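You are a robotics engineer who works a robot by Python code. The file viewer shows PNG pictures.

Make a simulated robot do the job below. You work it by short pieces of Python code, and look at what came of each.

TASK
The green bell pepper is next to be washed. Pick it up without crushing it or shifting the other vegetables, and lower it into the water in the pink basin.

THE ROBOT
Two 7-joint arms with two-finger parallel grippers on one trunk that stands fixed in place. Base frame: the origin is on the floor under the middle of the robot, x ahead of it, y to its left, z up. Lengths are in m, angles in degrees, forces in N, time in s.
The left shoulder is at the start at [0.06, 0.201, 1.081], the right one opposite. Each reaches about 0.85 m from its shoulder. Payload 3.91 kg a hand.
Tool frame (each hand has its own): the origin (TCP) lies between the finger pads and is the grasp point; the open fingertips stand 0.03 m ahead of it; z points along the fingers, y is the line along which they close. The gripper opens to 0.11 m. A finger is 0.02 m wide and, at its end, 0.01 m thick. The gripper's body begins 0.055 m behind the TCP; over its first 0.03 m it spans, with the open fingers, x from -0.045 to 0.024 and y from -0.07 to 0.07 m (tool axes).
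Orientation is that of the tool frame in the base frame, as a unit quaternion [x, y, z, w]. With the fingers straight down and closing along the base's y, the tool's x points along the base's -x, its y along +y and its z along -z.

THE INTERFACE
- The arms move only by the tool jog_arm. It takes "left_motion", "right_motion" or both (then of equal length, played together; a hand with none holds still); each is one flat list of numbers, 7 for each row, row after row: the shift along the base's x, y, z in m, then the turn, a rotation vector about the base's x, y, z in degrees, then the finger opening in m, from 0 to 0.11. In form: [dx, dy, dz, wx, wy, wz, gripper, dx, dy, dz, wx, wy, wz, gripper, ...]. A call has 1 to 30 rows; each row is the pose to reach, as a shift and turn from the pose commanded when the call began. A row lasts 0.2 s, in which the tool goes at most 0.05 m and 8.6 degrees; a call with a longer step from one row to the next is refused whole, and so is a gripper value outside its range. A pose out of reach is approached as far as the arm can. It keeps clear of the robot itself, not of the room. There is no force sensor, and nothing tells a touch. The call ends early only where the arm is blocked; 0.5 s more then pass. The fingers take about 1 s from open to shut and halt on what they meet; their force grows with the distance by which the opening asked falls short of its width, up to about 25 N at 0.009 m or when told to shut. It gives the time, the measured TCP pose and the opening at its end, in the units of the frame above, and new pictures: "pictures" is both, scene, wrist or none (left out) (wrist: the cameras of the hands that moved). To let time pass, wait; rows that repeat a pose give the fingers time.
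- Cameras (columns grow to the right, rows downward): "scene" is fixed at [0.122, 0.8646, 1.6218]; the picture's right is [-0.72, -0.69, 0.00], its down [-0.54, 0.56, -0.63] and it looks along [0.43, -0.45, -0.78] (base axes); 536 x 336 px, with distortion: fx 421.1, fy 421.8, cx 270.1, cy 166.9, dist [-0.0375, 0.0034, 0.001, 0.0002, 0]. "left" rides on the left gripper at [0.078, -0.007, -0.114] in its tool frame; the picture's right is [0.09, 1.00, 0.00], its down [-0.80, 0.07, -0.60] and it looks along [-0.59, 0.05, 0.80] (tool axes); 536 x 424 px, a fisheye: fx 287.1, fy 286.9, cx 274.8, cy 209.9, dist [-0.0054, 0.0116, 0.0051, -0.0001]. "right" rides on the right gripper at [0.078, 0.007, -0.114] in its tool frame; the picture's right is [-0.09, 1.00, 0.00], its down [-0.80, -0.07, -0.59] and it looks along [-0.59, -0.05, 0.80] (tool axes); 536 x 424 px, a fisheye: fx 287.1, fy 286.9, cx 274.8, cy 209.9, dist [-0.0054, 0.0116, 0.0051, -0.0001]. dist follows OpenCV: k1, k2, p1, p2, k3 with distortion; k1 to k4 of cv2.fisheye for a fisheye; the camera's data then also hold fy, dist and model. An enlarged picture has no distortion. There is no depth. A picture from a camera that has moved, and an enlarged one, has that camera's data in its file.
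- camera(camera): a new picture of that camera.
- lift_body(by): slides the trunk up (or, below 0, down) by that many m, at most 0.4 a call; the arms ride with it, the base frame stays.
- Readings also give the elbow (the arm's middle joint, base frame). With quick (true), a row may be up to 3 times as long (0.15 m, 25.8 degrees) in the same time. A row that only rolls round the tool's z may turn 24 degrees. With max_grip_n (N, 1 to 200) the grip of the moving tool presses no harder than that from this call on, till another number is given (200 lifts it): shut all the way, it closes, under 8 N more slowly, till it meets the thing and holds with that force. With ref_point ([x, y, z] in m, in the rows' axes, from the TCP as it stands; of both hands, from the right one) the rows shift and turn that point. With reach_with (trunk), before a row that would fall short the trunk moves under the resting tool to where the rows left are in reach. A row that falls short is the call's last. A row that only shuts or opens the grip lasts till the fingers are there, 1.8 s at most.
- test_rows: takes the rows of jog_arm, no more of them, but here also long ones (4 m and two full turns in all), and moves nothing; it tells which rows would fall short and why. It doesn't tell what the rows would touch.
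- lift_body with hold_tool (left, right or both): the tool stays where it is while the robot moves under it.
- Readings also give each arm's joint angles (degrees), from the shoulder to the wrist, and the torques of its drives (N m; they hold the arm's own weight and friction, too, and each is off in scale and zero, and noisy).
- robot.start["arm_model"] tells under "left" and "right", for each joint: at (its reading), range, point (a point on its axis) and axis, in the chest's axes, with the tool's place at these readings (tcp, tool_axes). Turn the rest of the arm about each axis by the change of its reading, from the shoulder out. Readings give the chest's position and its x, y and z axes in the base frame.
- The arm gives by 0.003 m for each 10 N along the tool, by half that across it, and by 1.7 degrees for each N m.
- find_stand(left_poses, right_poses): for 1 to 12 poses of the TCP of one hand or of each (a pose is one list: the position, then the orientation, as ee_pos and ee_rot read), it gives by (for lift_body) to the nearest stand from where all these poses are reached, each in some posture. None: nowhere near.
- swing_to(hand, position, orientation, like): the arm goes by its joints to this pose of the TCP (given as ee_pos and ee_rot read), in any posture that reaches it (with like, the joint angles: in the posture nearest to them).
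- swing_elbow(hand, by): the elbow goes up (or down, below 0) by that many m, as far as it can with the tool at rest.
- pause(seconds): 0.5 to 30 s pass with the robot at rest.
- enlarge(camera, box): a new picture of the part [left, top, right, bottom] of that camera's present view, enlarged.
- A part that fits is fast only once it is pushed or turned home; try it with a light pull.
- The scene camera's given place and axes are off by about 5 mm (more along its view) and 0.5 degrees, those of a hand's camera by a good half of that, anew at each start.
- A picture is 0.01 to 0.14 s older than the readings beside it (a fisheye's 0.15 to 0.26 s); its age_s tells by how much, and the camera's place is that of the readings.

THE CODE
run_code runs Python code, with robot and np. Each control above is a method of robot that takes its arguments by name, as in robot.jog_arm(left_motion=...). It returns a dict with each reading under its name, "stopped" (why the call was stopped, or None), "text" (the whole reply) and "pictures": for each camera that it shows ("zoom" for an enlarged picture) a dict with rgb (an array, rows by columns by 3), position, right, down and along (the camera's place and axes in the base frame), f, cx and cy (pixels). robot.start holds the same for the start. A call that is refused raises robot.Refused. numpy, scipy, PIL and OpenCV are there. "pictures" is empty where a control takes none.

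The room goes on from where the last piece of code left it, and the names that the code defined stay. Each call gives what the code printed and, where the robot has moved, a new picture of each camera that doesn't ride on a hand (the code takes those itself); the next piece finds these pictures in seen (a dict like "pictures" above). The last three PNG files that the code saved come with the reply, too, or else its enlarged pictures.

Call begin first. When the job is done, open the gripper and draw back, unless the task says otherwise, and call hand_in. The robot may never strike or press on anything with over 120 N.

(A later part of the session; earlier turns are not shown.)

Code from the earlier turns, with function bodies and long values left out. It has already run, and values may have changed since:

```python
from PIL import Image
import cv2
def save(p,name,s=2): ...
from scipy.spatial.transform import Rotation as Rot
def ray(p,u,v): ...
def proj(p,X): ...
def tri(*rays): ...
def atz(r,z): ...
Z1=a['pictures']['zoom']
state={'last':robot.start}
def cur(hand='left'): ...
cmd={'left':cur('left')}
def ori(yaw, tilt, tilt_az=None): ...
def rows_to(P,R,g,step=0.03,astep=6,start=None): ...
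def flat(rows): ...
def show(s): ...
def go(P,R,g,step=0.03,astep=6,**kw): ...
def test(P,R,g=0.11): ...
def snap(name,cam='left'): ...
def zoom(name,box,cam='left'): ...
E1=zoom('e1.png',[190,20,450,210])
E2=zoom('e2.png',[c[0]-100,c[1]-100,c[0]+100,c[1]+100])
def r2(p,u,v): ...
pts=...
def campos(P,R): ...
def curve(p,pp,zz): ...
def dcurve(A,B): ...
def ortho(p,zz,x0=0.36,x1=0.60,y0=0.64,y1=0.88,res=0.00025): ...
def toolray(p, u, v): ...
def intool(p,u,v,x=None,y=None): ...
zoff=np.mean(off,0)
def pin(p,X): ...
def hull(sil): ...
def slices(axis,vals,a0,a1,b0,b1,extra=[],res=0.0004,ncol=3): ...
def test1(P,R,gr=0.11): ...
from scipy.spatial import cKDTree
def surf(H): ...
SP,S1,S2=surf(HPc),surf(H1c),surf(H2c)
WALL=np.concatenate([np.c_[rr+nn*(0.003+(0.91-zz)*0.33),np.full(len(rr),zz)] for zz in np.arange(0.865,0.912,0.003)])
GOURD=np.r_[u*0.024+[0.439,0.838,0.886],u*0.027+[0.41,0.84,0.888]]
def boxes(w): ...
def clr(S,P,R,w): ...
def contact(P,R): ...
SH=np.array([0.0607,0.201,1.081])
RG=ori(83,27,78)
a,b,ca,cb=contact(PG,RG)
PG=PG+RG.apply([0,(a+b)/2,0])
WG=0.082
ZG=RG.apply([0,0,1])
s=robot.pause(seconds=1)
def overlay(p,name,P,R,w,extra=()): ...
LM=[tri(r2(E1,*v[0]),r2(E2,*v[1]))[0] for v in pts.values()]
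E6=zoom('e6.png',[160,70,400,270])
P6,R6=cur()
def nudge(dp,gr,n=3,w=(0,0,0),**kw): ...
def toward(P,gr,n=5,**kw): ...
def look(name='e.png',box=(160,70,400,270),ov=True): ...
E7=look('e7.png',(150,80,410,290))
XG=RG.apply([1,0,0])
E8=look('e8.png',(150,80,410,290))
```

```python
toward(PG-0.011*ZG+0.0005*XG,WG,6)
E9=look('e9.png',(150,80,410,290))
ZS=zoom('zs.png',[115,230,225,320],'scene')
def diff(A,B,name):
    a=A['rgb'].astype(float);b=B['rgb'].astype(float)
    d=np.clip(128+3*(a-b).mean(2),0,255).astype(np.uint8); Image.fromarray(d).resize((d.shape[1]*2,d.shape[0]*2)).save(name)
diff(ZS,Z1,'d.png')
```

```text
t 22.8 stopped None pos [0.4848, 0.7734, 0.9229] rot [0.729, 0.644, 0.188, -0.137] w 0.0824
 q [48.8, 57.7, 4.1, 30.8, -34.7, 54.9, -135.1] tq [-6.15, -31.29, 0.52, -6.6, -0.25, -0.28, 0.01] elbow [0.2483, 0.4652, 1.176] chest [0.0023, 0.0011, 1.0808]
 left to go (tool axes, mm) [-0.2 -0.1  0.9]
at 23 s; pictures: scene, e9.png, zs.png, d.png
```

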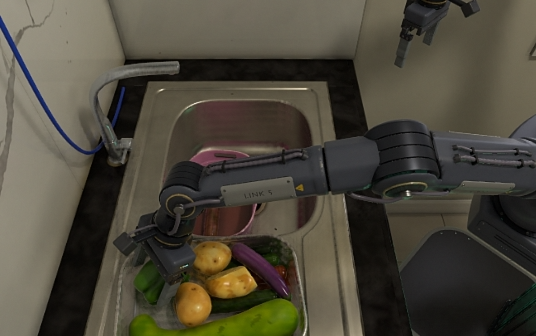

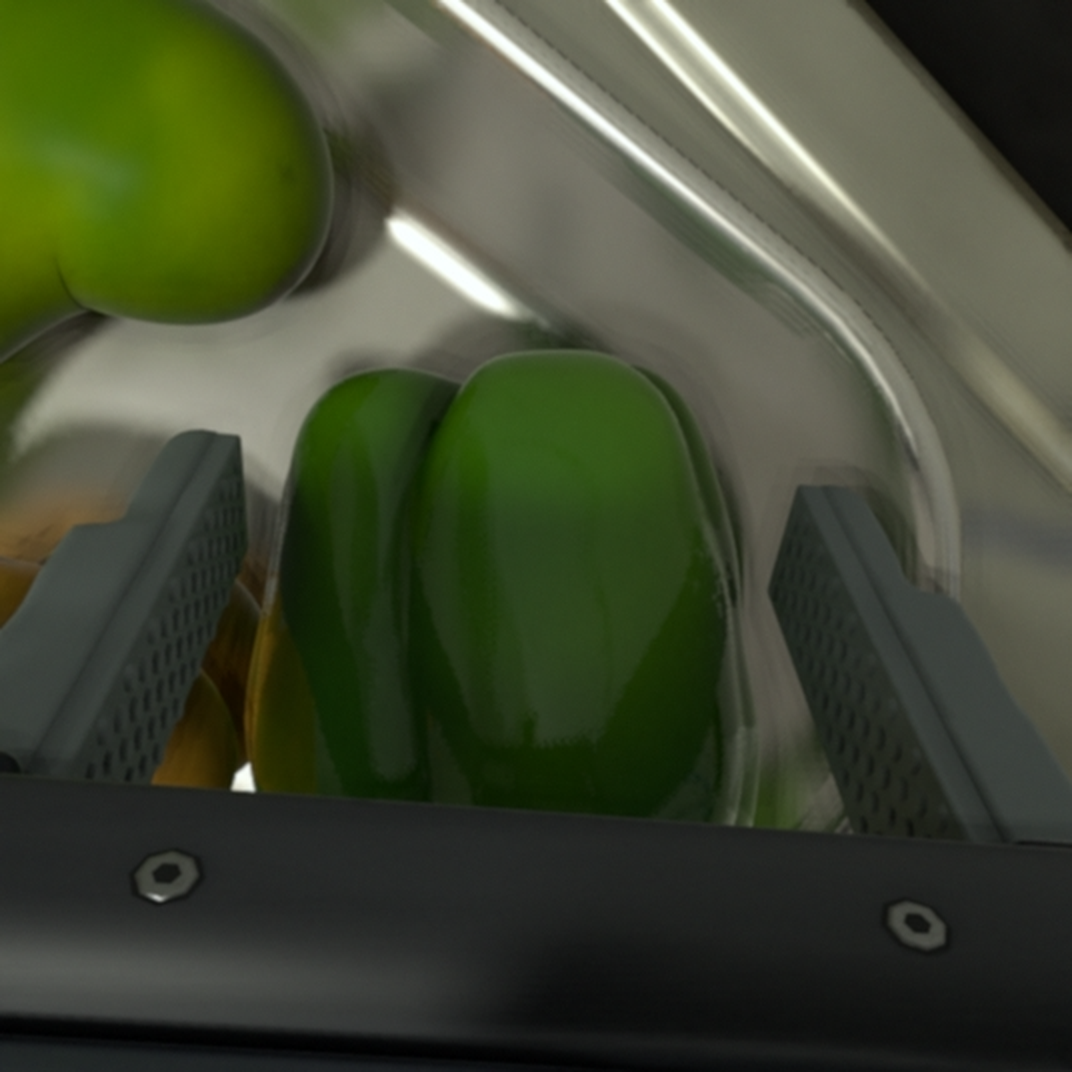

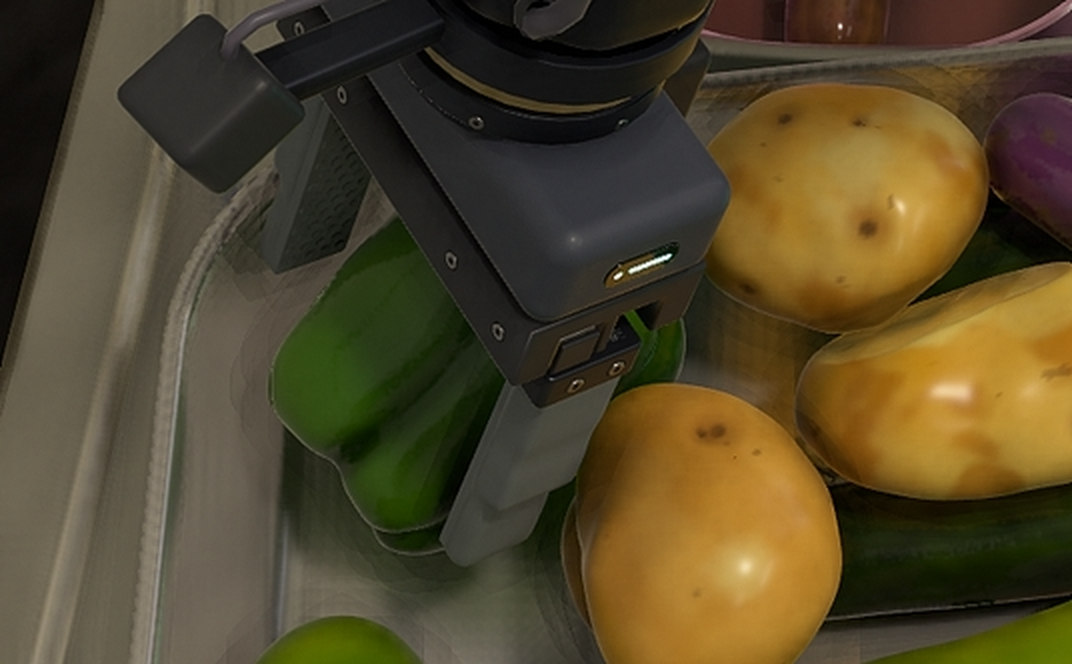

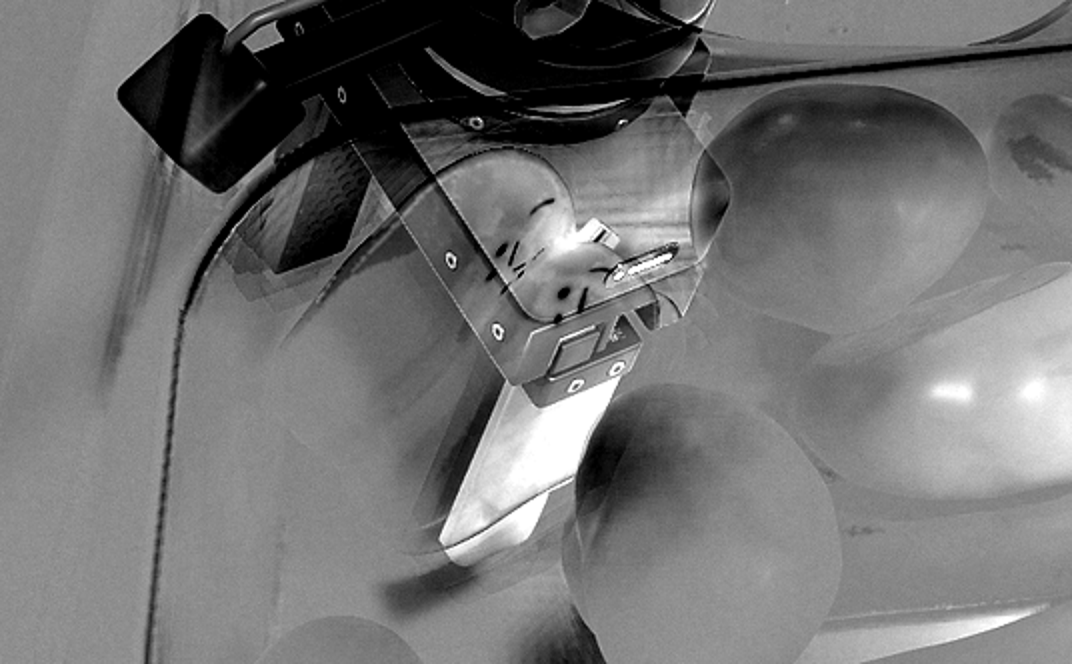

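```python
WG=0.0785
nudge(np.zeros(3),WG,2,max_grip_n=8)
toward(PG-0.0015*XG,WG,6)
E10=look('e10.png',(150,80,410,290))
ZS=zoom('zs.png',[115,230,225,320],'scene'); diff(ZS,Z1,'d.png')
```

```text
t 24.1 stopped None pos [0.4851, 0.7738, 0.9235] rot [0.729, 0.644, 0.187, -0.138] w 0.0794
 q [48.7, 58.0, 4.2, 30.1, -34.6, 55.4, -135.4] tq [-5.99, -31.53, 0.4, -6.62, -0.25, -0.31, 0.02] elbow [0.2503, 0.466, 1.1765] chest [0.0023, 0.0011, 1.0808]
t 26.2 stopped None pos [0.4849, 0.7763, 0.9099] rot [0.729, 0.644, 0.187, -0.138] w 0.0794
 q [49.1, 59.5, 4.2, 29.1, -34.5, 54.8, -135.6] tq [-6.12, -31.99, 0.39, -6.5, -0.25, -0.3, 0.01] elbow [0.251, 0.4659, 1.1669] chest [0.0023, 0.0011, 1.0808]
 left to go (tool axes, mm) [ 1.1  0.7 -1. ]
at 26 s; pictures: scene, e10.png, zs.png, d.png
```

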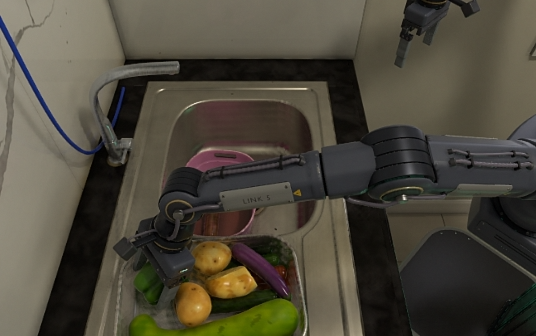

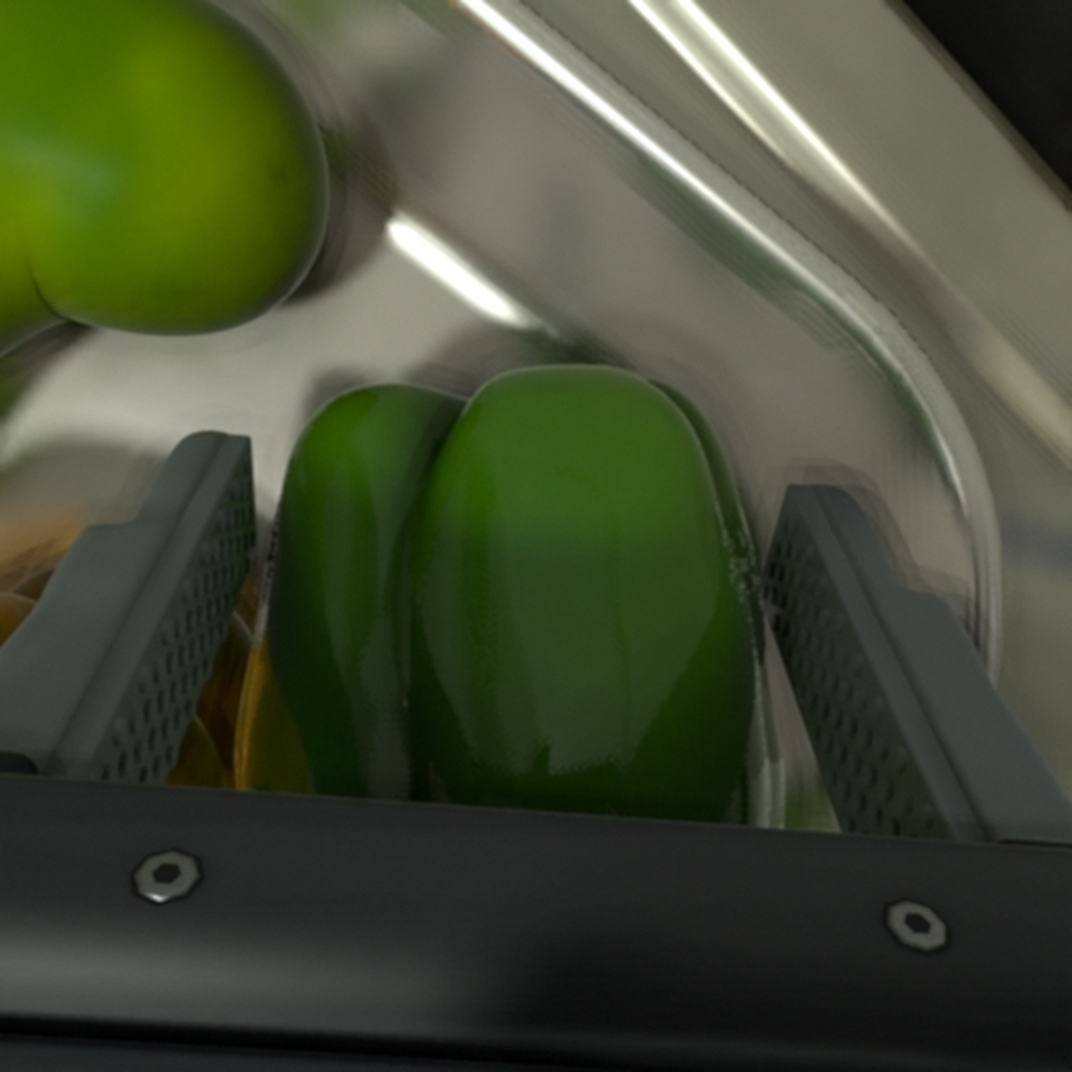

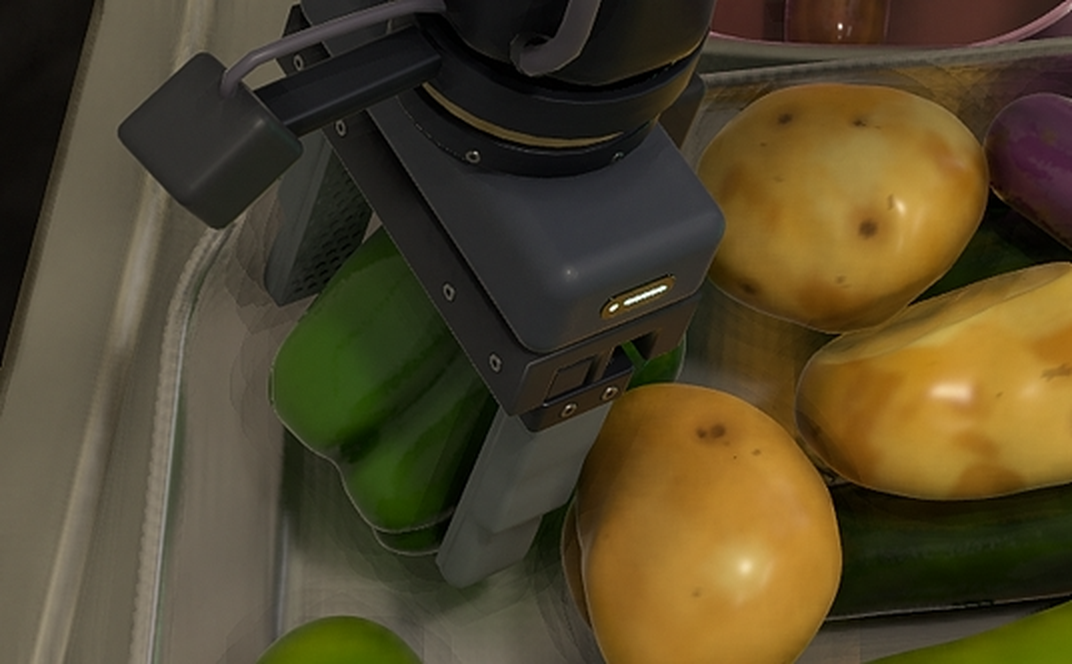

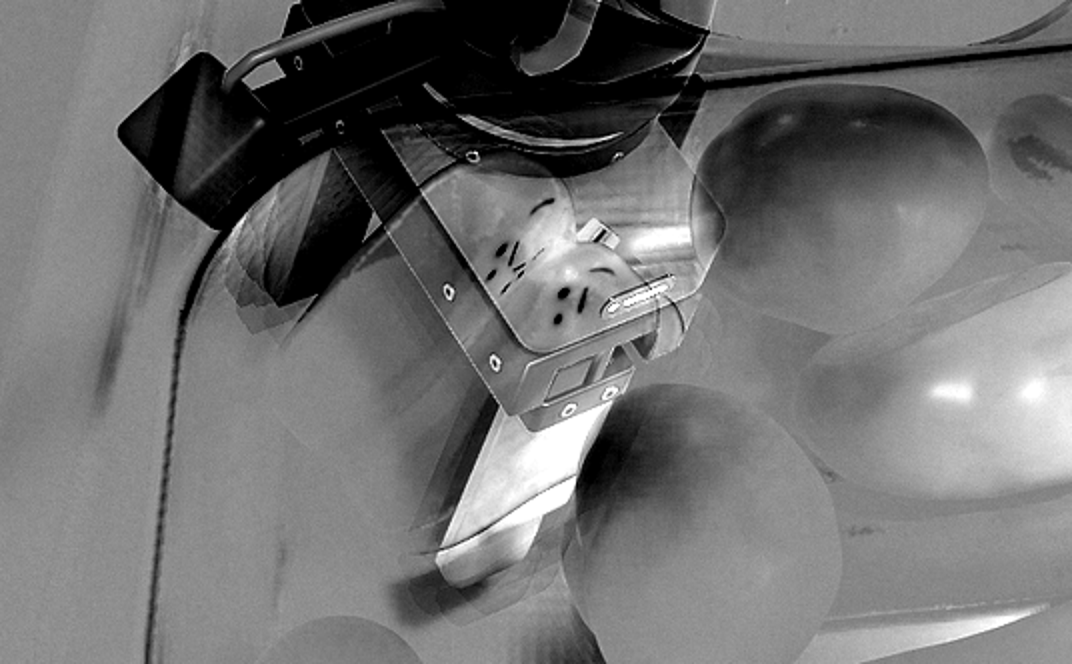

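```python
s=nudge(np.zeros(3),0.0,1,max_grip_n=7.5)
s=robot.pause(seconds=1); state['last']=s; show(s)
E11=look('e11.png',(150,80,410,290))
ZS=zoom('zs.png',[115,230,225,320],'scene'); diff(ZS,Z1,'d.png')
```

```text
t 27.7 stopped None pos [0.4851, 0.7764, 0.9094] rot [0.729, 0.644, 0.188, -0.138] w 0.0722
 q [49.0, 59.7, 4.1, 28.9, -34.6, 54.8, -135.5] tq [-6.05, -33.11, 0.29, -6.77, -0.34, -0.48, 0.07] elbow [0.2525, 0.4672, 1.1639] chest [0.0023, 0.0012, 1.0808]
t 28.7 stopped None pos [0.4852, 0.7766, 0.9094] rot [0.728, 0.645, 0.188, -0.138] w 0.0716
 q [49.1, 59.7, 4.1, 28.9, -34.6, 54.8, -135.5] tq [-6.4, -32.76, 0.25, -7.06, -0.31, -0.39, 0.03] elbow [0.2525, 0.4672, 1.1639] chest [0.0023, 0.0012, 1.0808]
at 29 s; pictures: scene, e11.png, zs.png, d.png
```

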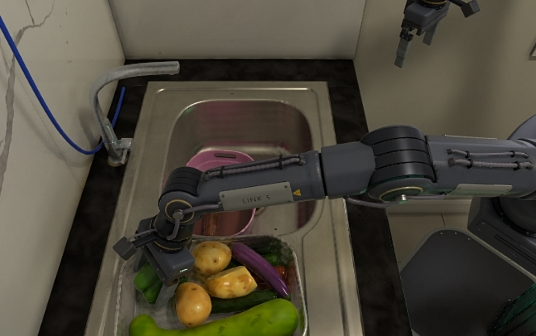

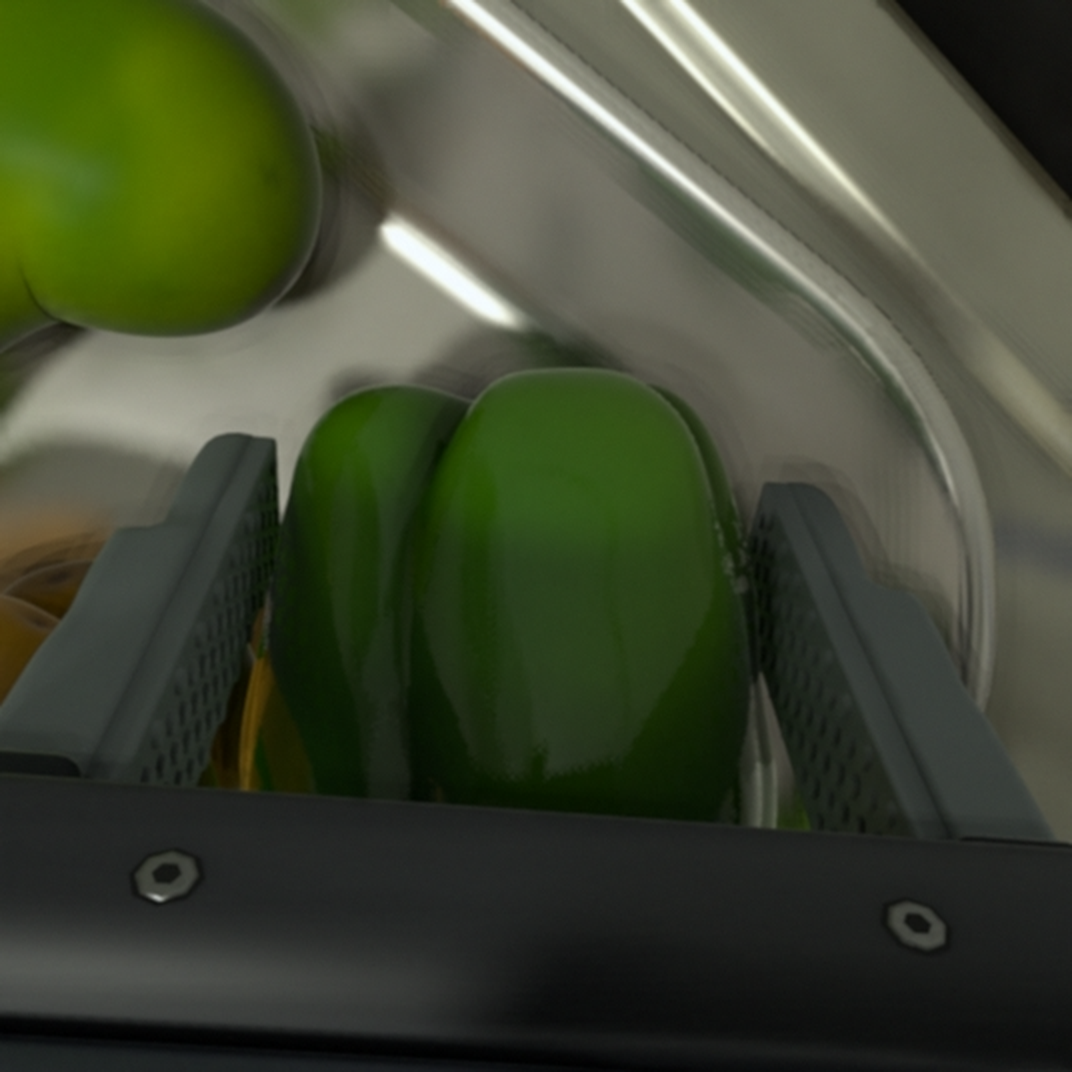

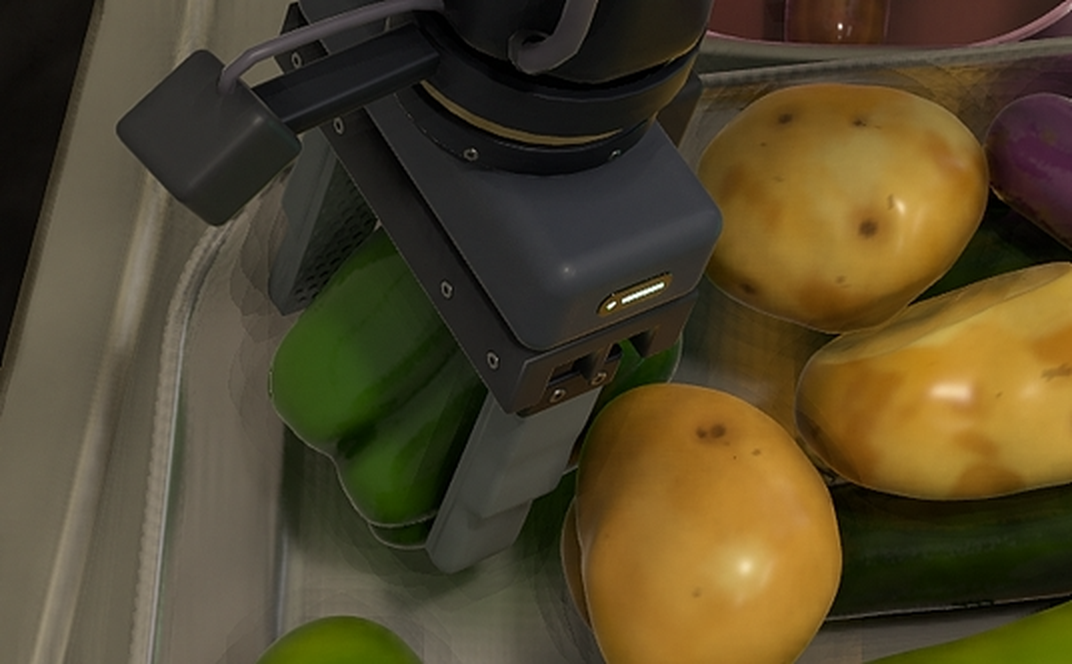

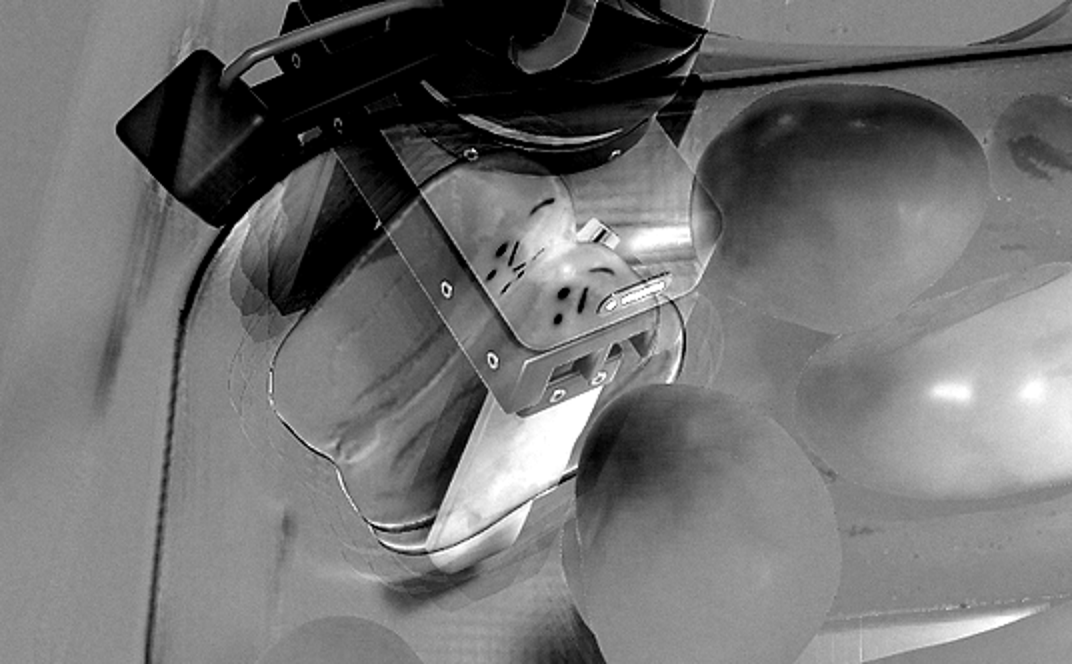

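```python
s=nudge(np.array([0.002,0.001,0.015]),0.0,8)
E12=look('e12.png',(150,80,410,290))
ZS=zoom('zs.png',[115,230,225,320],'scene'); diff(ZS,Z1,'d.png')
```

```text
t 31.2 stopped None pos [0.4875, 0.777, 0.9254] rot [0.729, 0.644, 0.187, -0.139] w 0.0687
 q [48.6, 59.2, 4.3, 27.1, -34.3, 57.0, -136.4] tq [-7.91, -31.3, 1.07, -6.48, 0.09, -0.36, 0.07] elbow [0.2523, 0.4644, 1.1697] chest [0.0022, 0.0014, 1.0808]
at 31 s; pictures: scene, e12.png, zs.png, d.png
```

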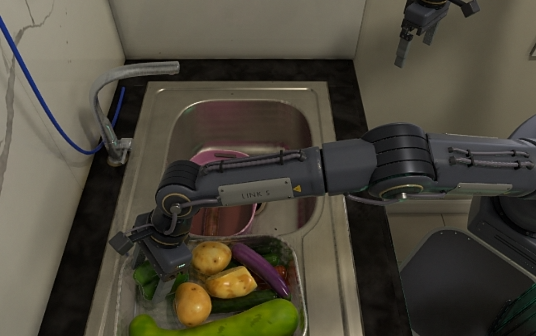

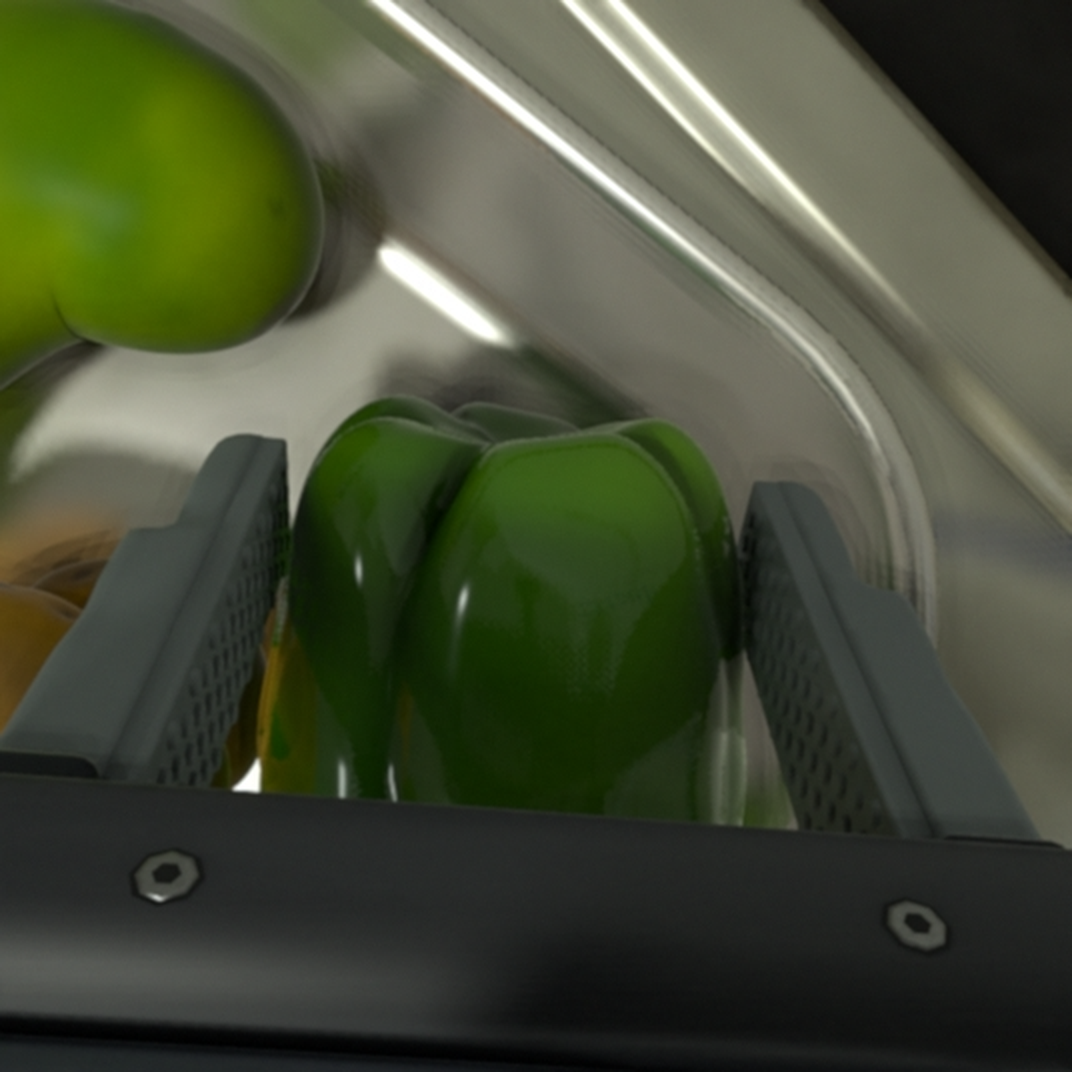

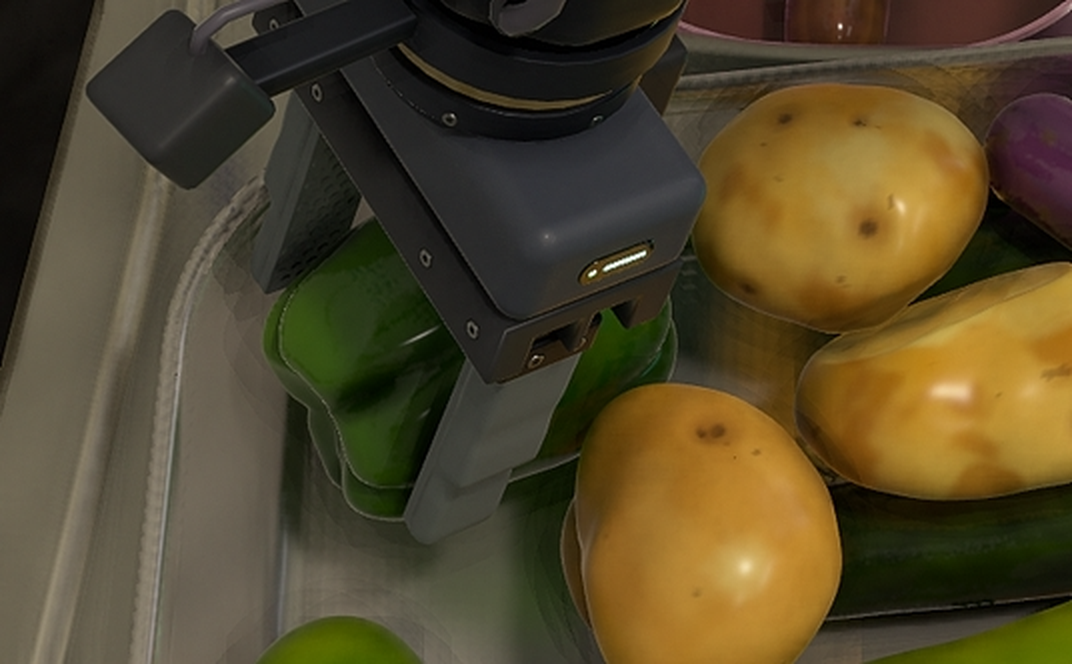

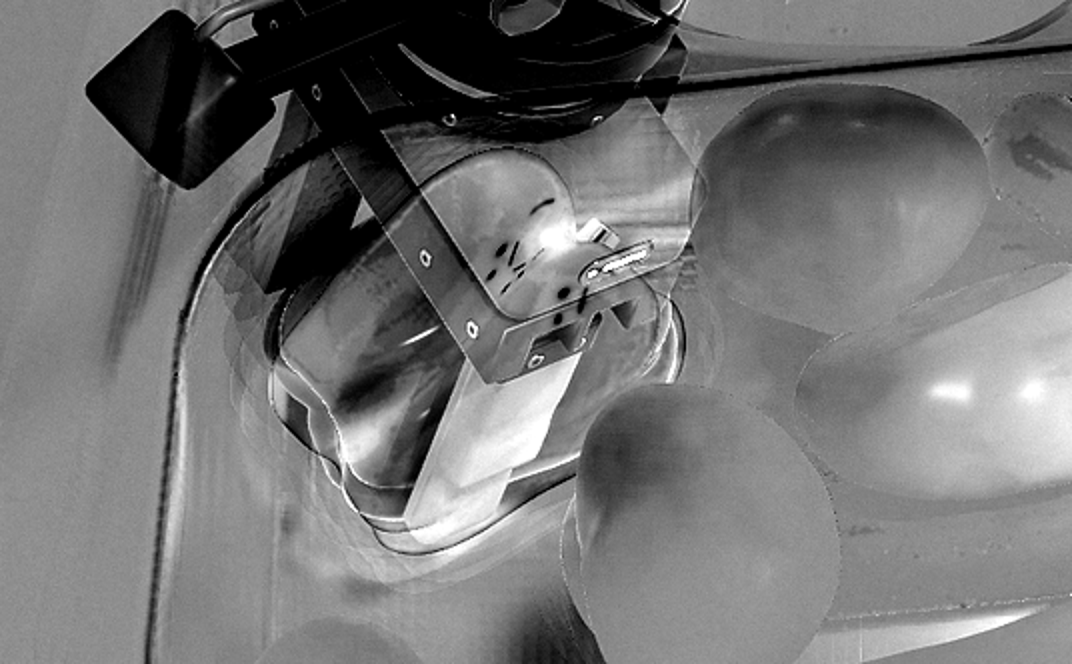

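```python
def boxes(w):
    h=w/2;B=[];o=np.array([0,0.002,0])
    for s in (1,-1):
        for (t,z0,z1) in ((0.007,0.02,0.026),(0.01,-0.003,0.02),(0.015,-0.045,-0.003),(0.019,-0.056,-0.045)):
            B.append((o+np.array([-0.01,min(s*h,s*(h+t)),z0]),o+np.array([0.01,max(s*h,s*(h+t)),z1])))
    B.append((np.array([-0.045,-0.072,-0.1]),np.array([0.024,0.072,-0.058])))
    return B
def allc(P,R,w): return [round(float(clr(S,np.array(P),R,w))*1000,1) for S in (S1,S2,WALL,GOURD)]
Pn,Rn=cur()
print('before closing',allc([0.4849,0.7763,0.9099],Rn,0.0794))
for d in [(0,0.008,-0.012),(-0.001,0.011,-0.012),(-0.001,0.011,-0.009),(-0.002,0.011,-0.009),(-0.002,0.012,-0.007)]:
    print(d,allc(Pn+d,Rn,0.070),allc(Pn+d,Rn,0.076))
tW=cKDTree(WALL);tG=cKDTree(GOURD);t1=cKDTree(S1)
for sh in [(0,0,0),(0.002,0.008,0),(0.001,0.011,0),(0.001,0.014,0)]:
    Q=SP[SP[:,2]>0.875]+sh; print(sh,[round(t.query(Q)[0].min()*1000,1) for t in (tW,tG,t1)])
print('floor edge',atz(r2(Z1,283-zoff[0],520-zoff[1]),0.862), np.dot(atz(r2(Z1,283-zoff[0],520-zoff[1]),0.862)[:2],[.64,.77]))
```

```text
before closing [0.3, 6.4, 2.4, 12.5]
(0, 0.008, -0.012) [5.5, 15.9, 1.8, 7.1] [5.5, 15.9, 0.4, 6.2]
(-0.001, 0.011, -0.012) [4.1, 18.5, 1.1, 4.0] [4.1, 18.5, 0.0, 3.3]
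(-0.001, 0.011, -0.009) [6.7, 19.8, 1.7, 4.9] [6.7, 19.8, 0.6, 4.3]
(-0.002, 0.011, -0.009) [6.4, 19.7, 2.2, 4.6] [6.4, 19.7, 1.1, 3.9]
(-0.002, 0.012, -0.007) [7.7, 21.5, 2.0, 5.5] [7.7, 21.5, 0.5, 4.3]
(0, 0, 0) [np.float64(0.1), np.float64(12.9), np.float64(2.1)]
(0.002, 0.008, 0) [np.float64(0.1), np.float64(8.0), np.float64(3.5)]
(0.001, 0.011, 0) [np.float64(0.1), np.float64(5.5), np.float64(2.5)]
(0.001, 0.014, 0) [np.float64(0.2), np.float64(3.5), np.float64(2.5)]
floor edge [0.4978 0.823  0.862 ] 0.952302
at 31 s; pictures: none, as the robot has not moved
```

```python
s=nudge(np.array([-0.001,0.011,-0.012]),0.0,10)
E13=look('e13.png',(150,80,410,290))
ZS=zoom('zs.png',[115,230,225,320],'scene'); diff(ZS,Z1,'d.png')
```

```text
t 33.8 stopped None pos [0.4862, 0.7871, 0.9139] rot [0.731, 0.642, 0.188, -0.136] w 0.0686
 q [49.5, 63.0, 5.2, 21.0, -33.5, 58.5, -139.2] tq [-4.75, -30.54, -0.14, -6.05, -0.34, -0.49, 0.08] elbow [0.2534, 0.4721, 1.1479] chest [0.002, 0.0006, 1.0808]
at 34 s; pictures: scene, e13.png, zs.png, d.png
```

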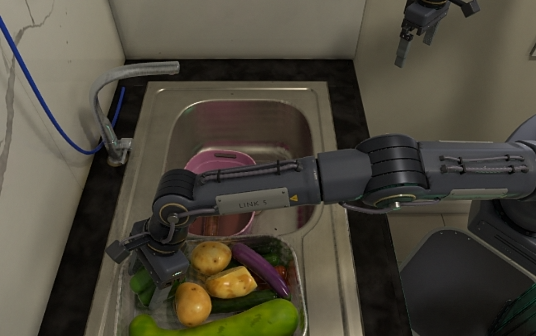

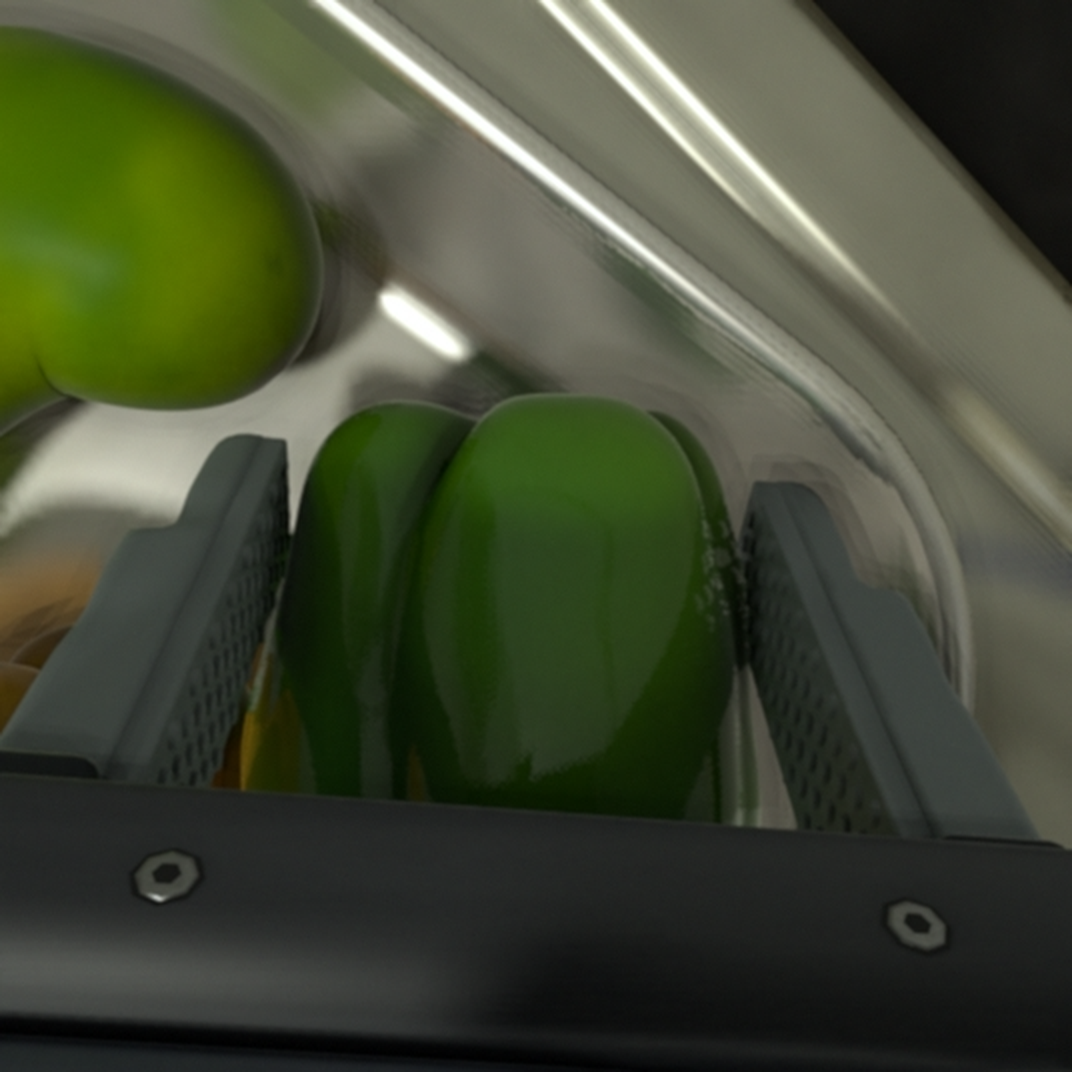

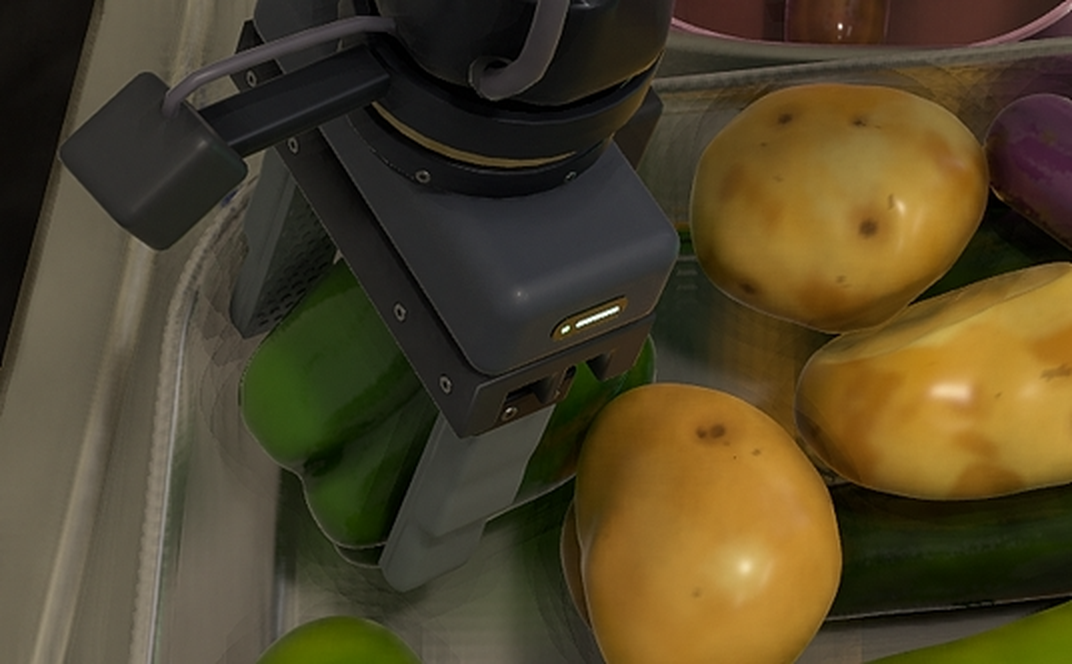

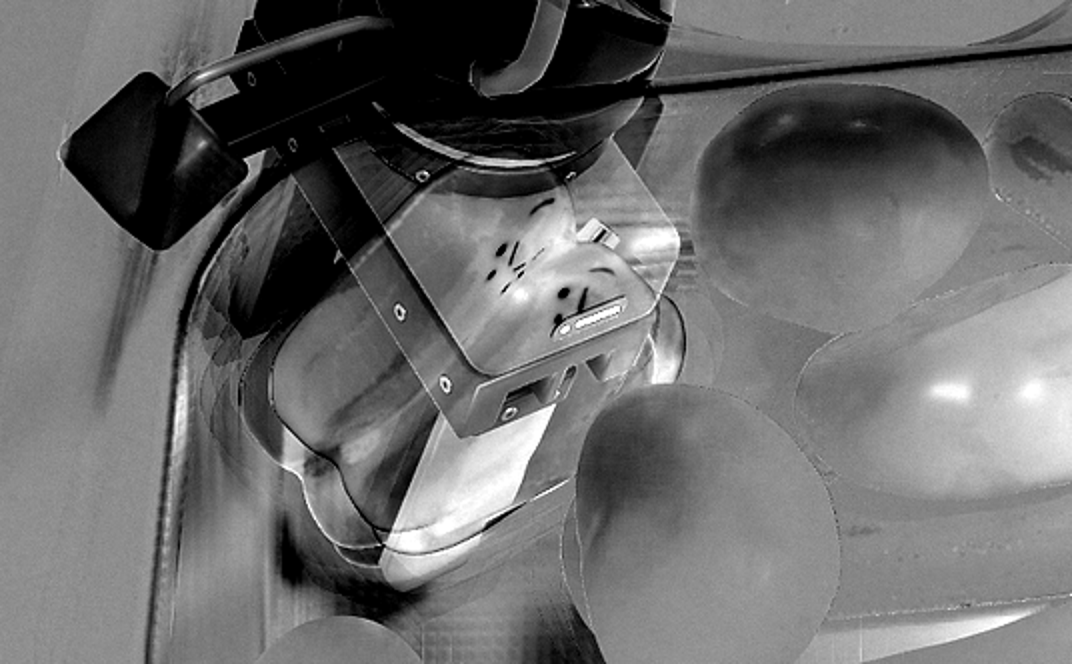

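```python
s=nudge(np.array([0,0,-0.001]),0.077,3)
E14=look('e14.png',(150,80,410,290))
s=nudge(np.array([0,-0.006,0.03]),0.077,8)
toward(PG-0.08*ZG,0.077,6)
E15=look('e15.png',(160,70,400,270))
ZS=zoom('zs.png',[115,230,225,320],'scene')
Image.fromarray(ortho(E15,0.90,0.38,0.58,0.68,0.86,0.0002)).save('o15.png')
```

```text
t 35.5 stopped None pos [0.4844, 0.7889, 0.9128] rot [0.728, 0.645, 0.186, -0.136] w 0.0766
 q [49.6, 63.4, 5.2, 20.1, -33.4, 58.9, -139.1] tq [-8.1, -29.33, 1.03, -6.16, 0.17, -0.86, 0.06] elbow [0.2543, 0.4685, 1.143] chest [0.0016, 0.0006, 1.0808]
t 38.1 stopped None pos [0.4857, 0.7834, 0.9412] rot [0.728, 0.645, 0.187, -0.138] w 0.0775
 q [48.7, 59.4, 4.8, 23.6, -33.5, 60.0, -138.3] tq [-6.07, -32.04, 0.24, -6.62, -0.26, -0.32, 0.02] elbow [0.2515, 0.4682, 1.1683] chest [0.0022, 0.0011, 1.0808]
t 40.3 stopped None pos [0.4789, 0.7396, 0.985] rot [0.728, 0.645, 0.187, -0.138] w 0.0775
 q [46.6, 46.4, 5.6, 43.1, -37.8, 56.5, -130.4] tq [-5.67, -29.12, 1.21, -6.65, -0.28, -0.28, 0.04] elbow [0.2292, 0.4478, 1.2382] chest [0.0022, 0.001, 1.0809]
 left to go (tool axes, mm) [ 1.7 -1.1  2.8]
at 40 s; pictures: scene, e15.png, zs.png, o15.png
```

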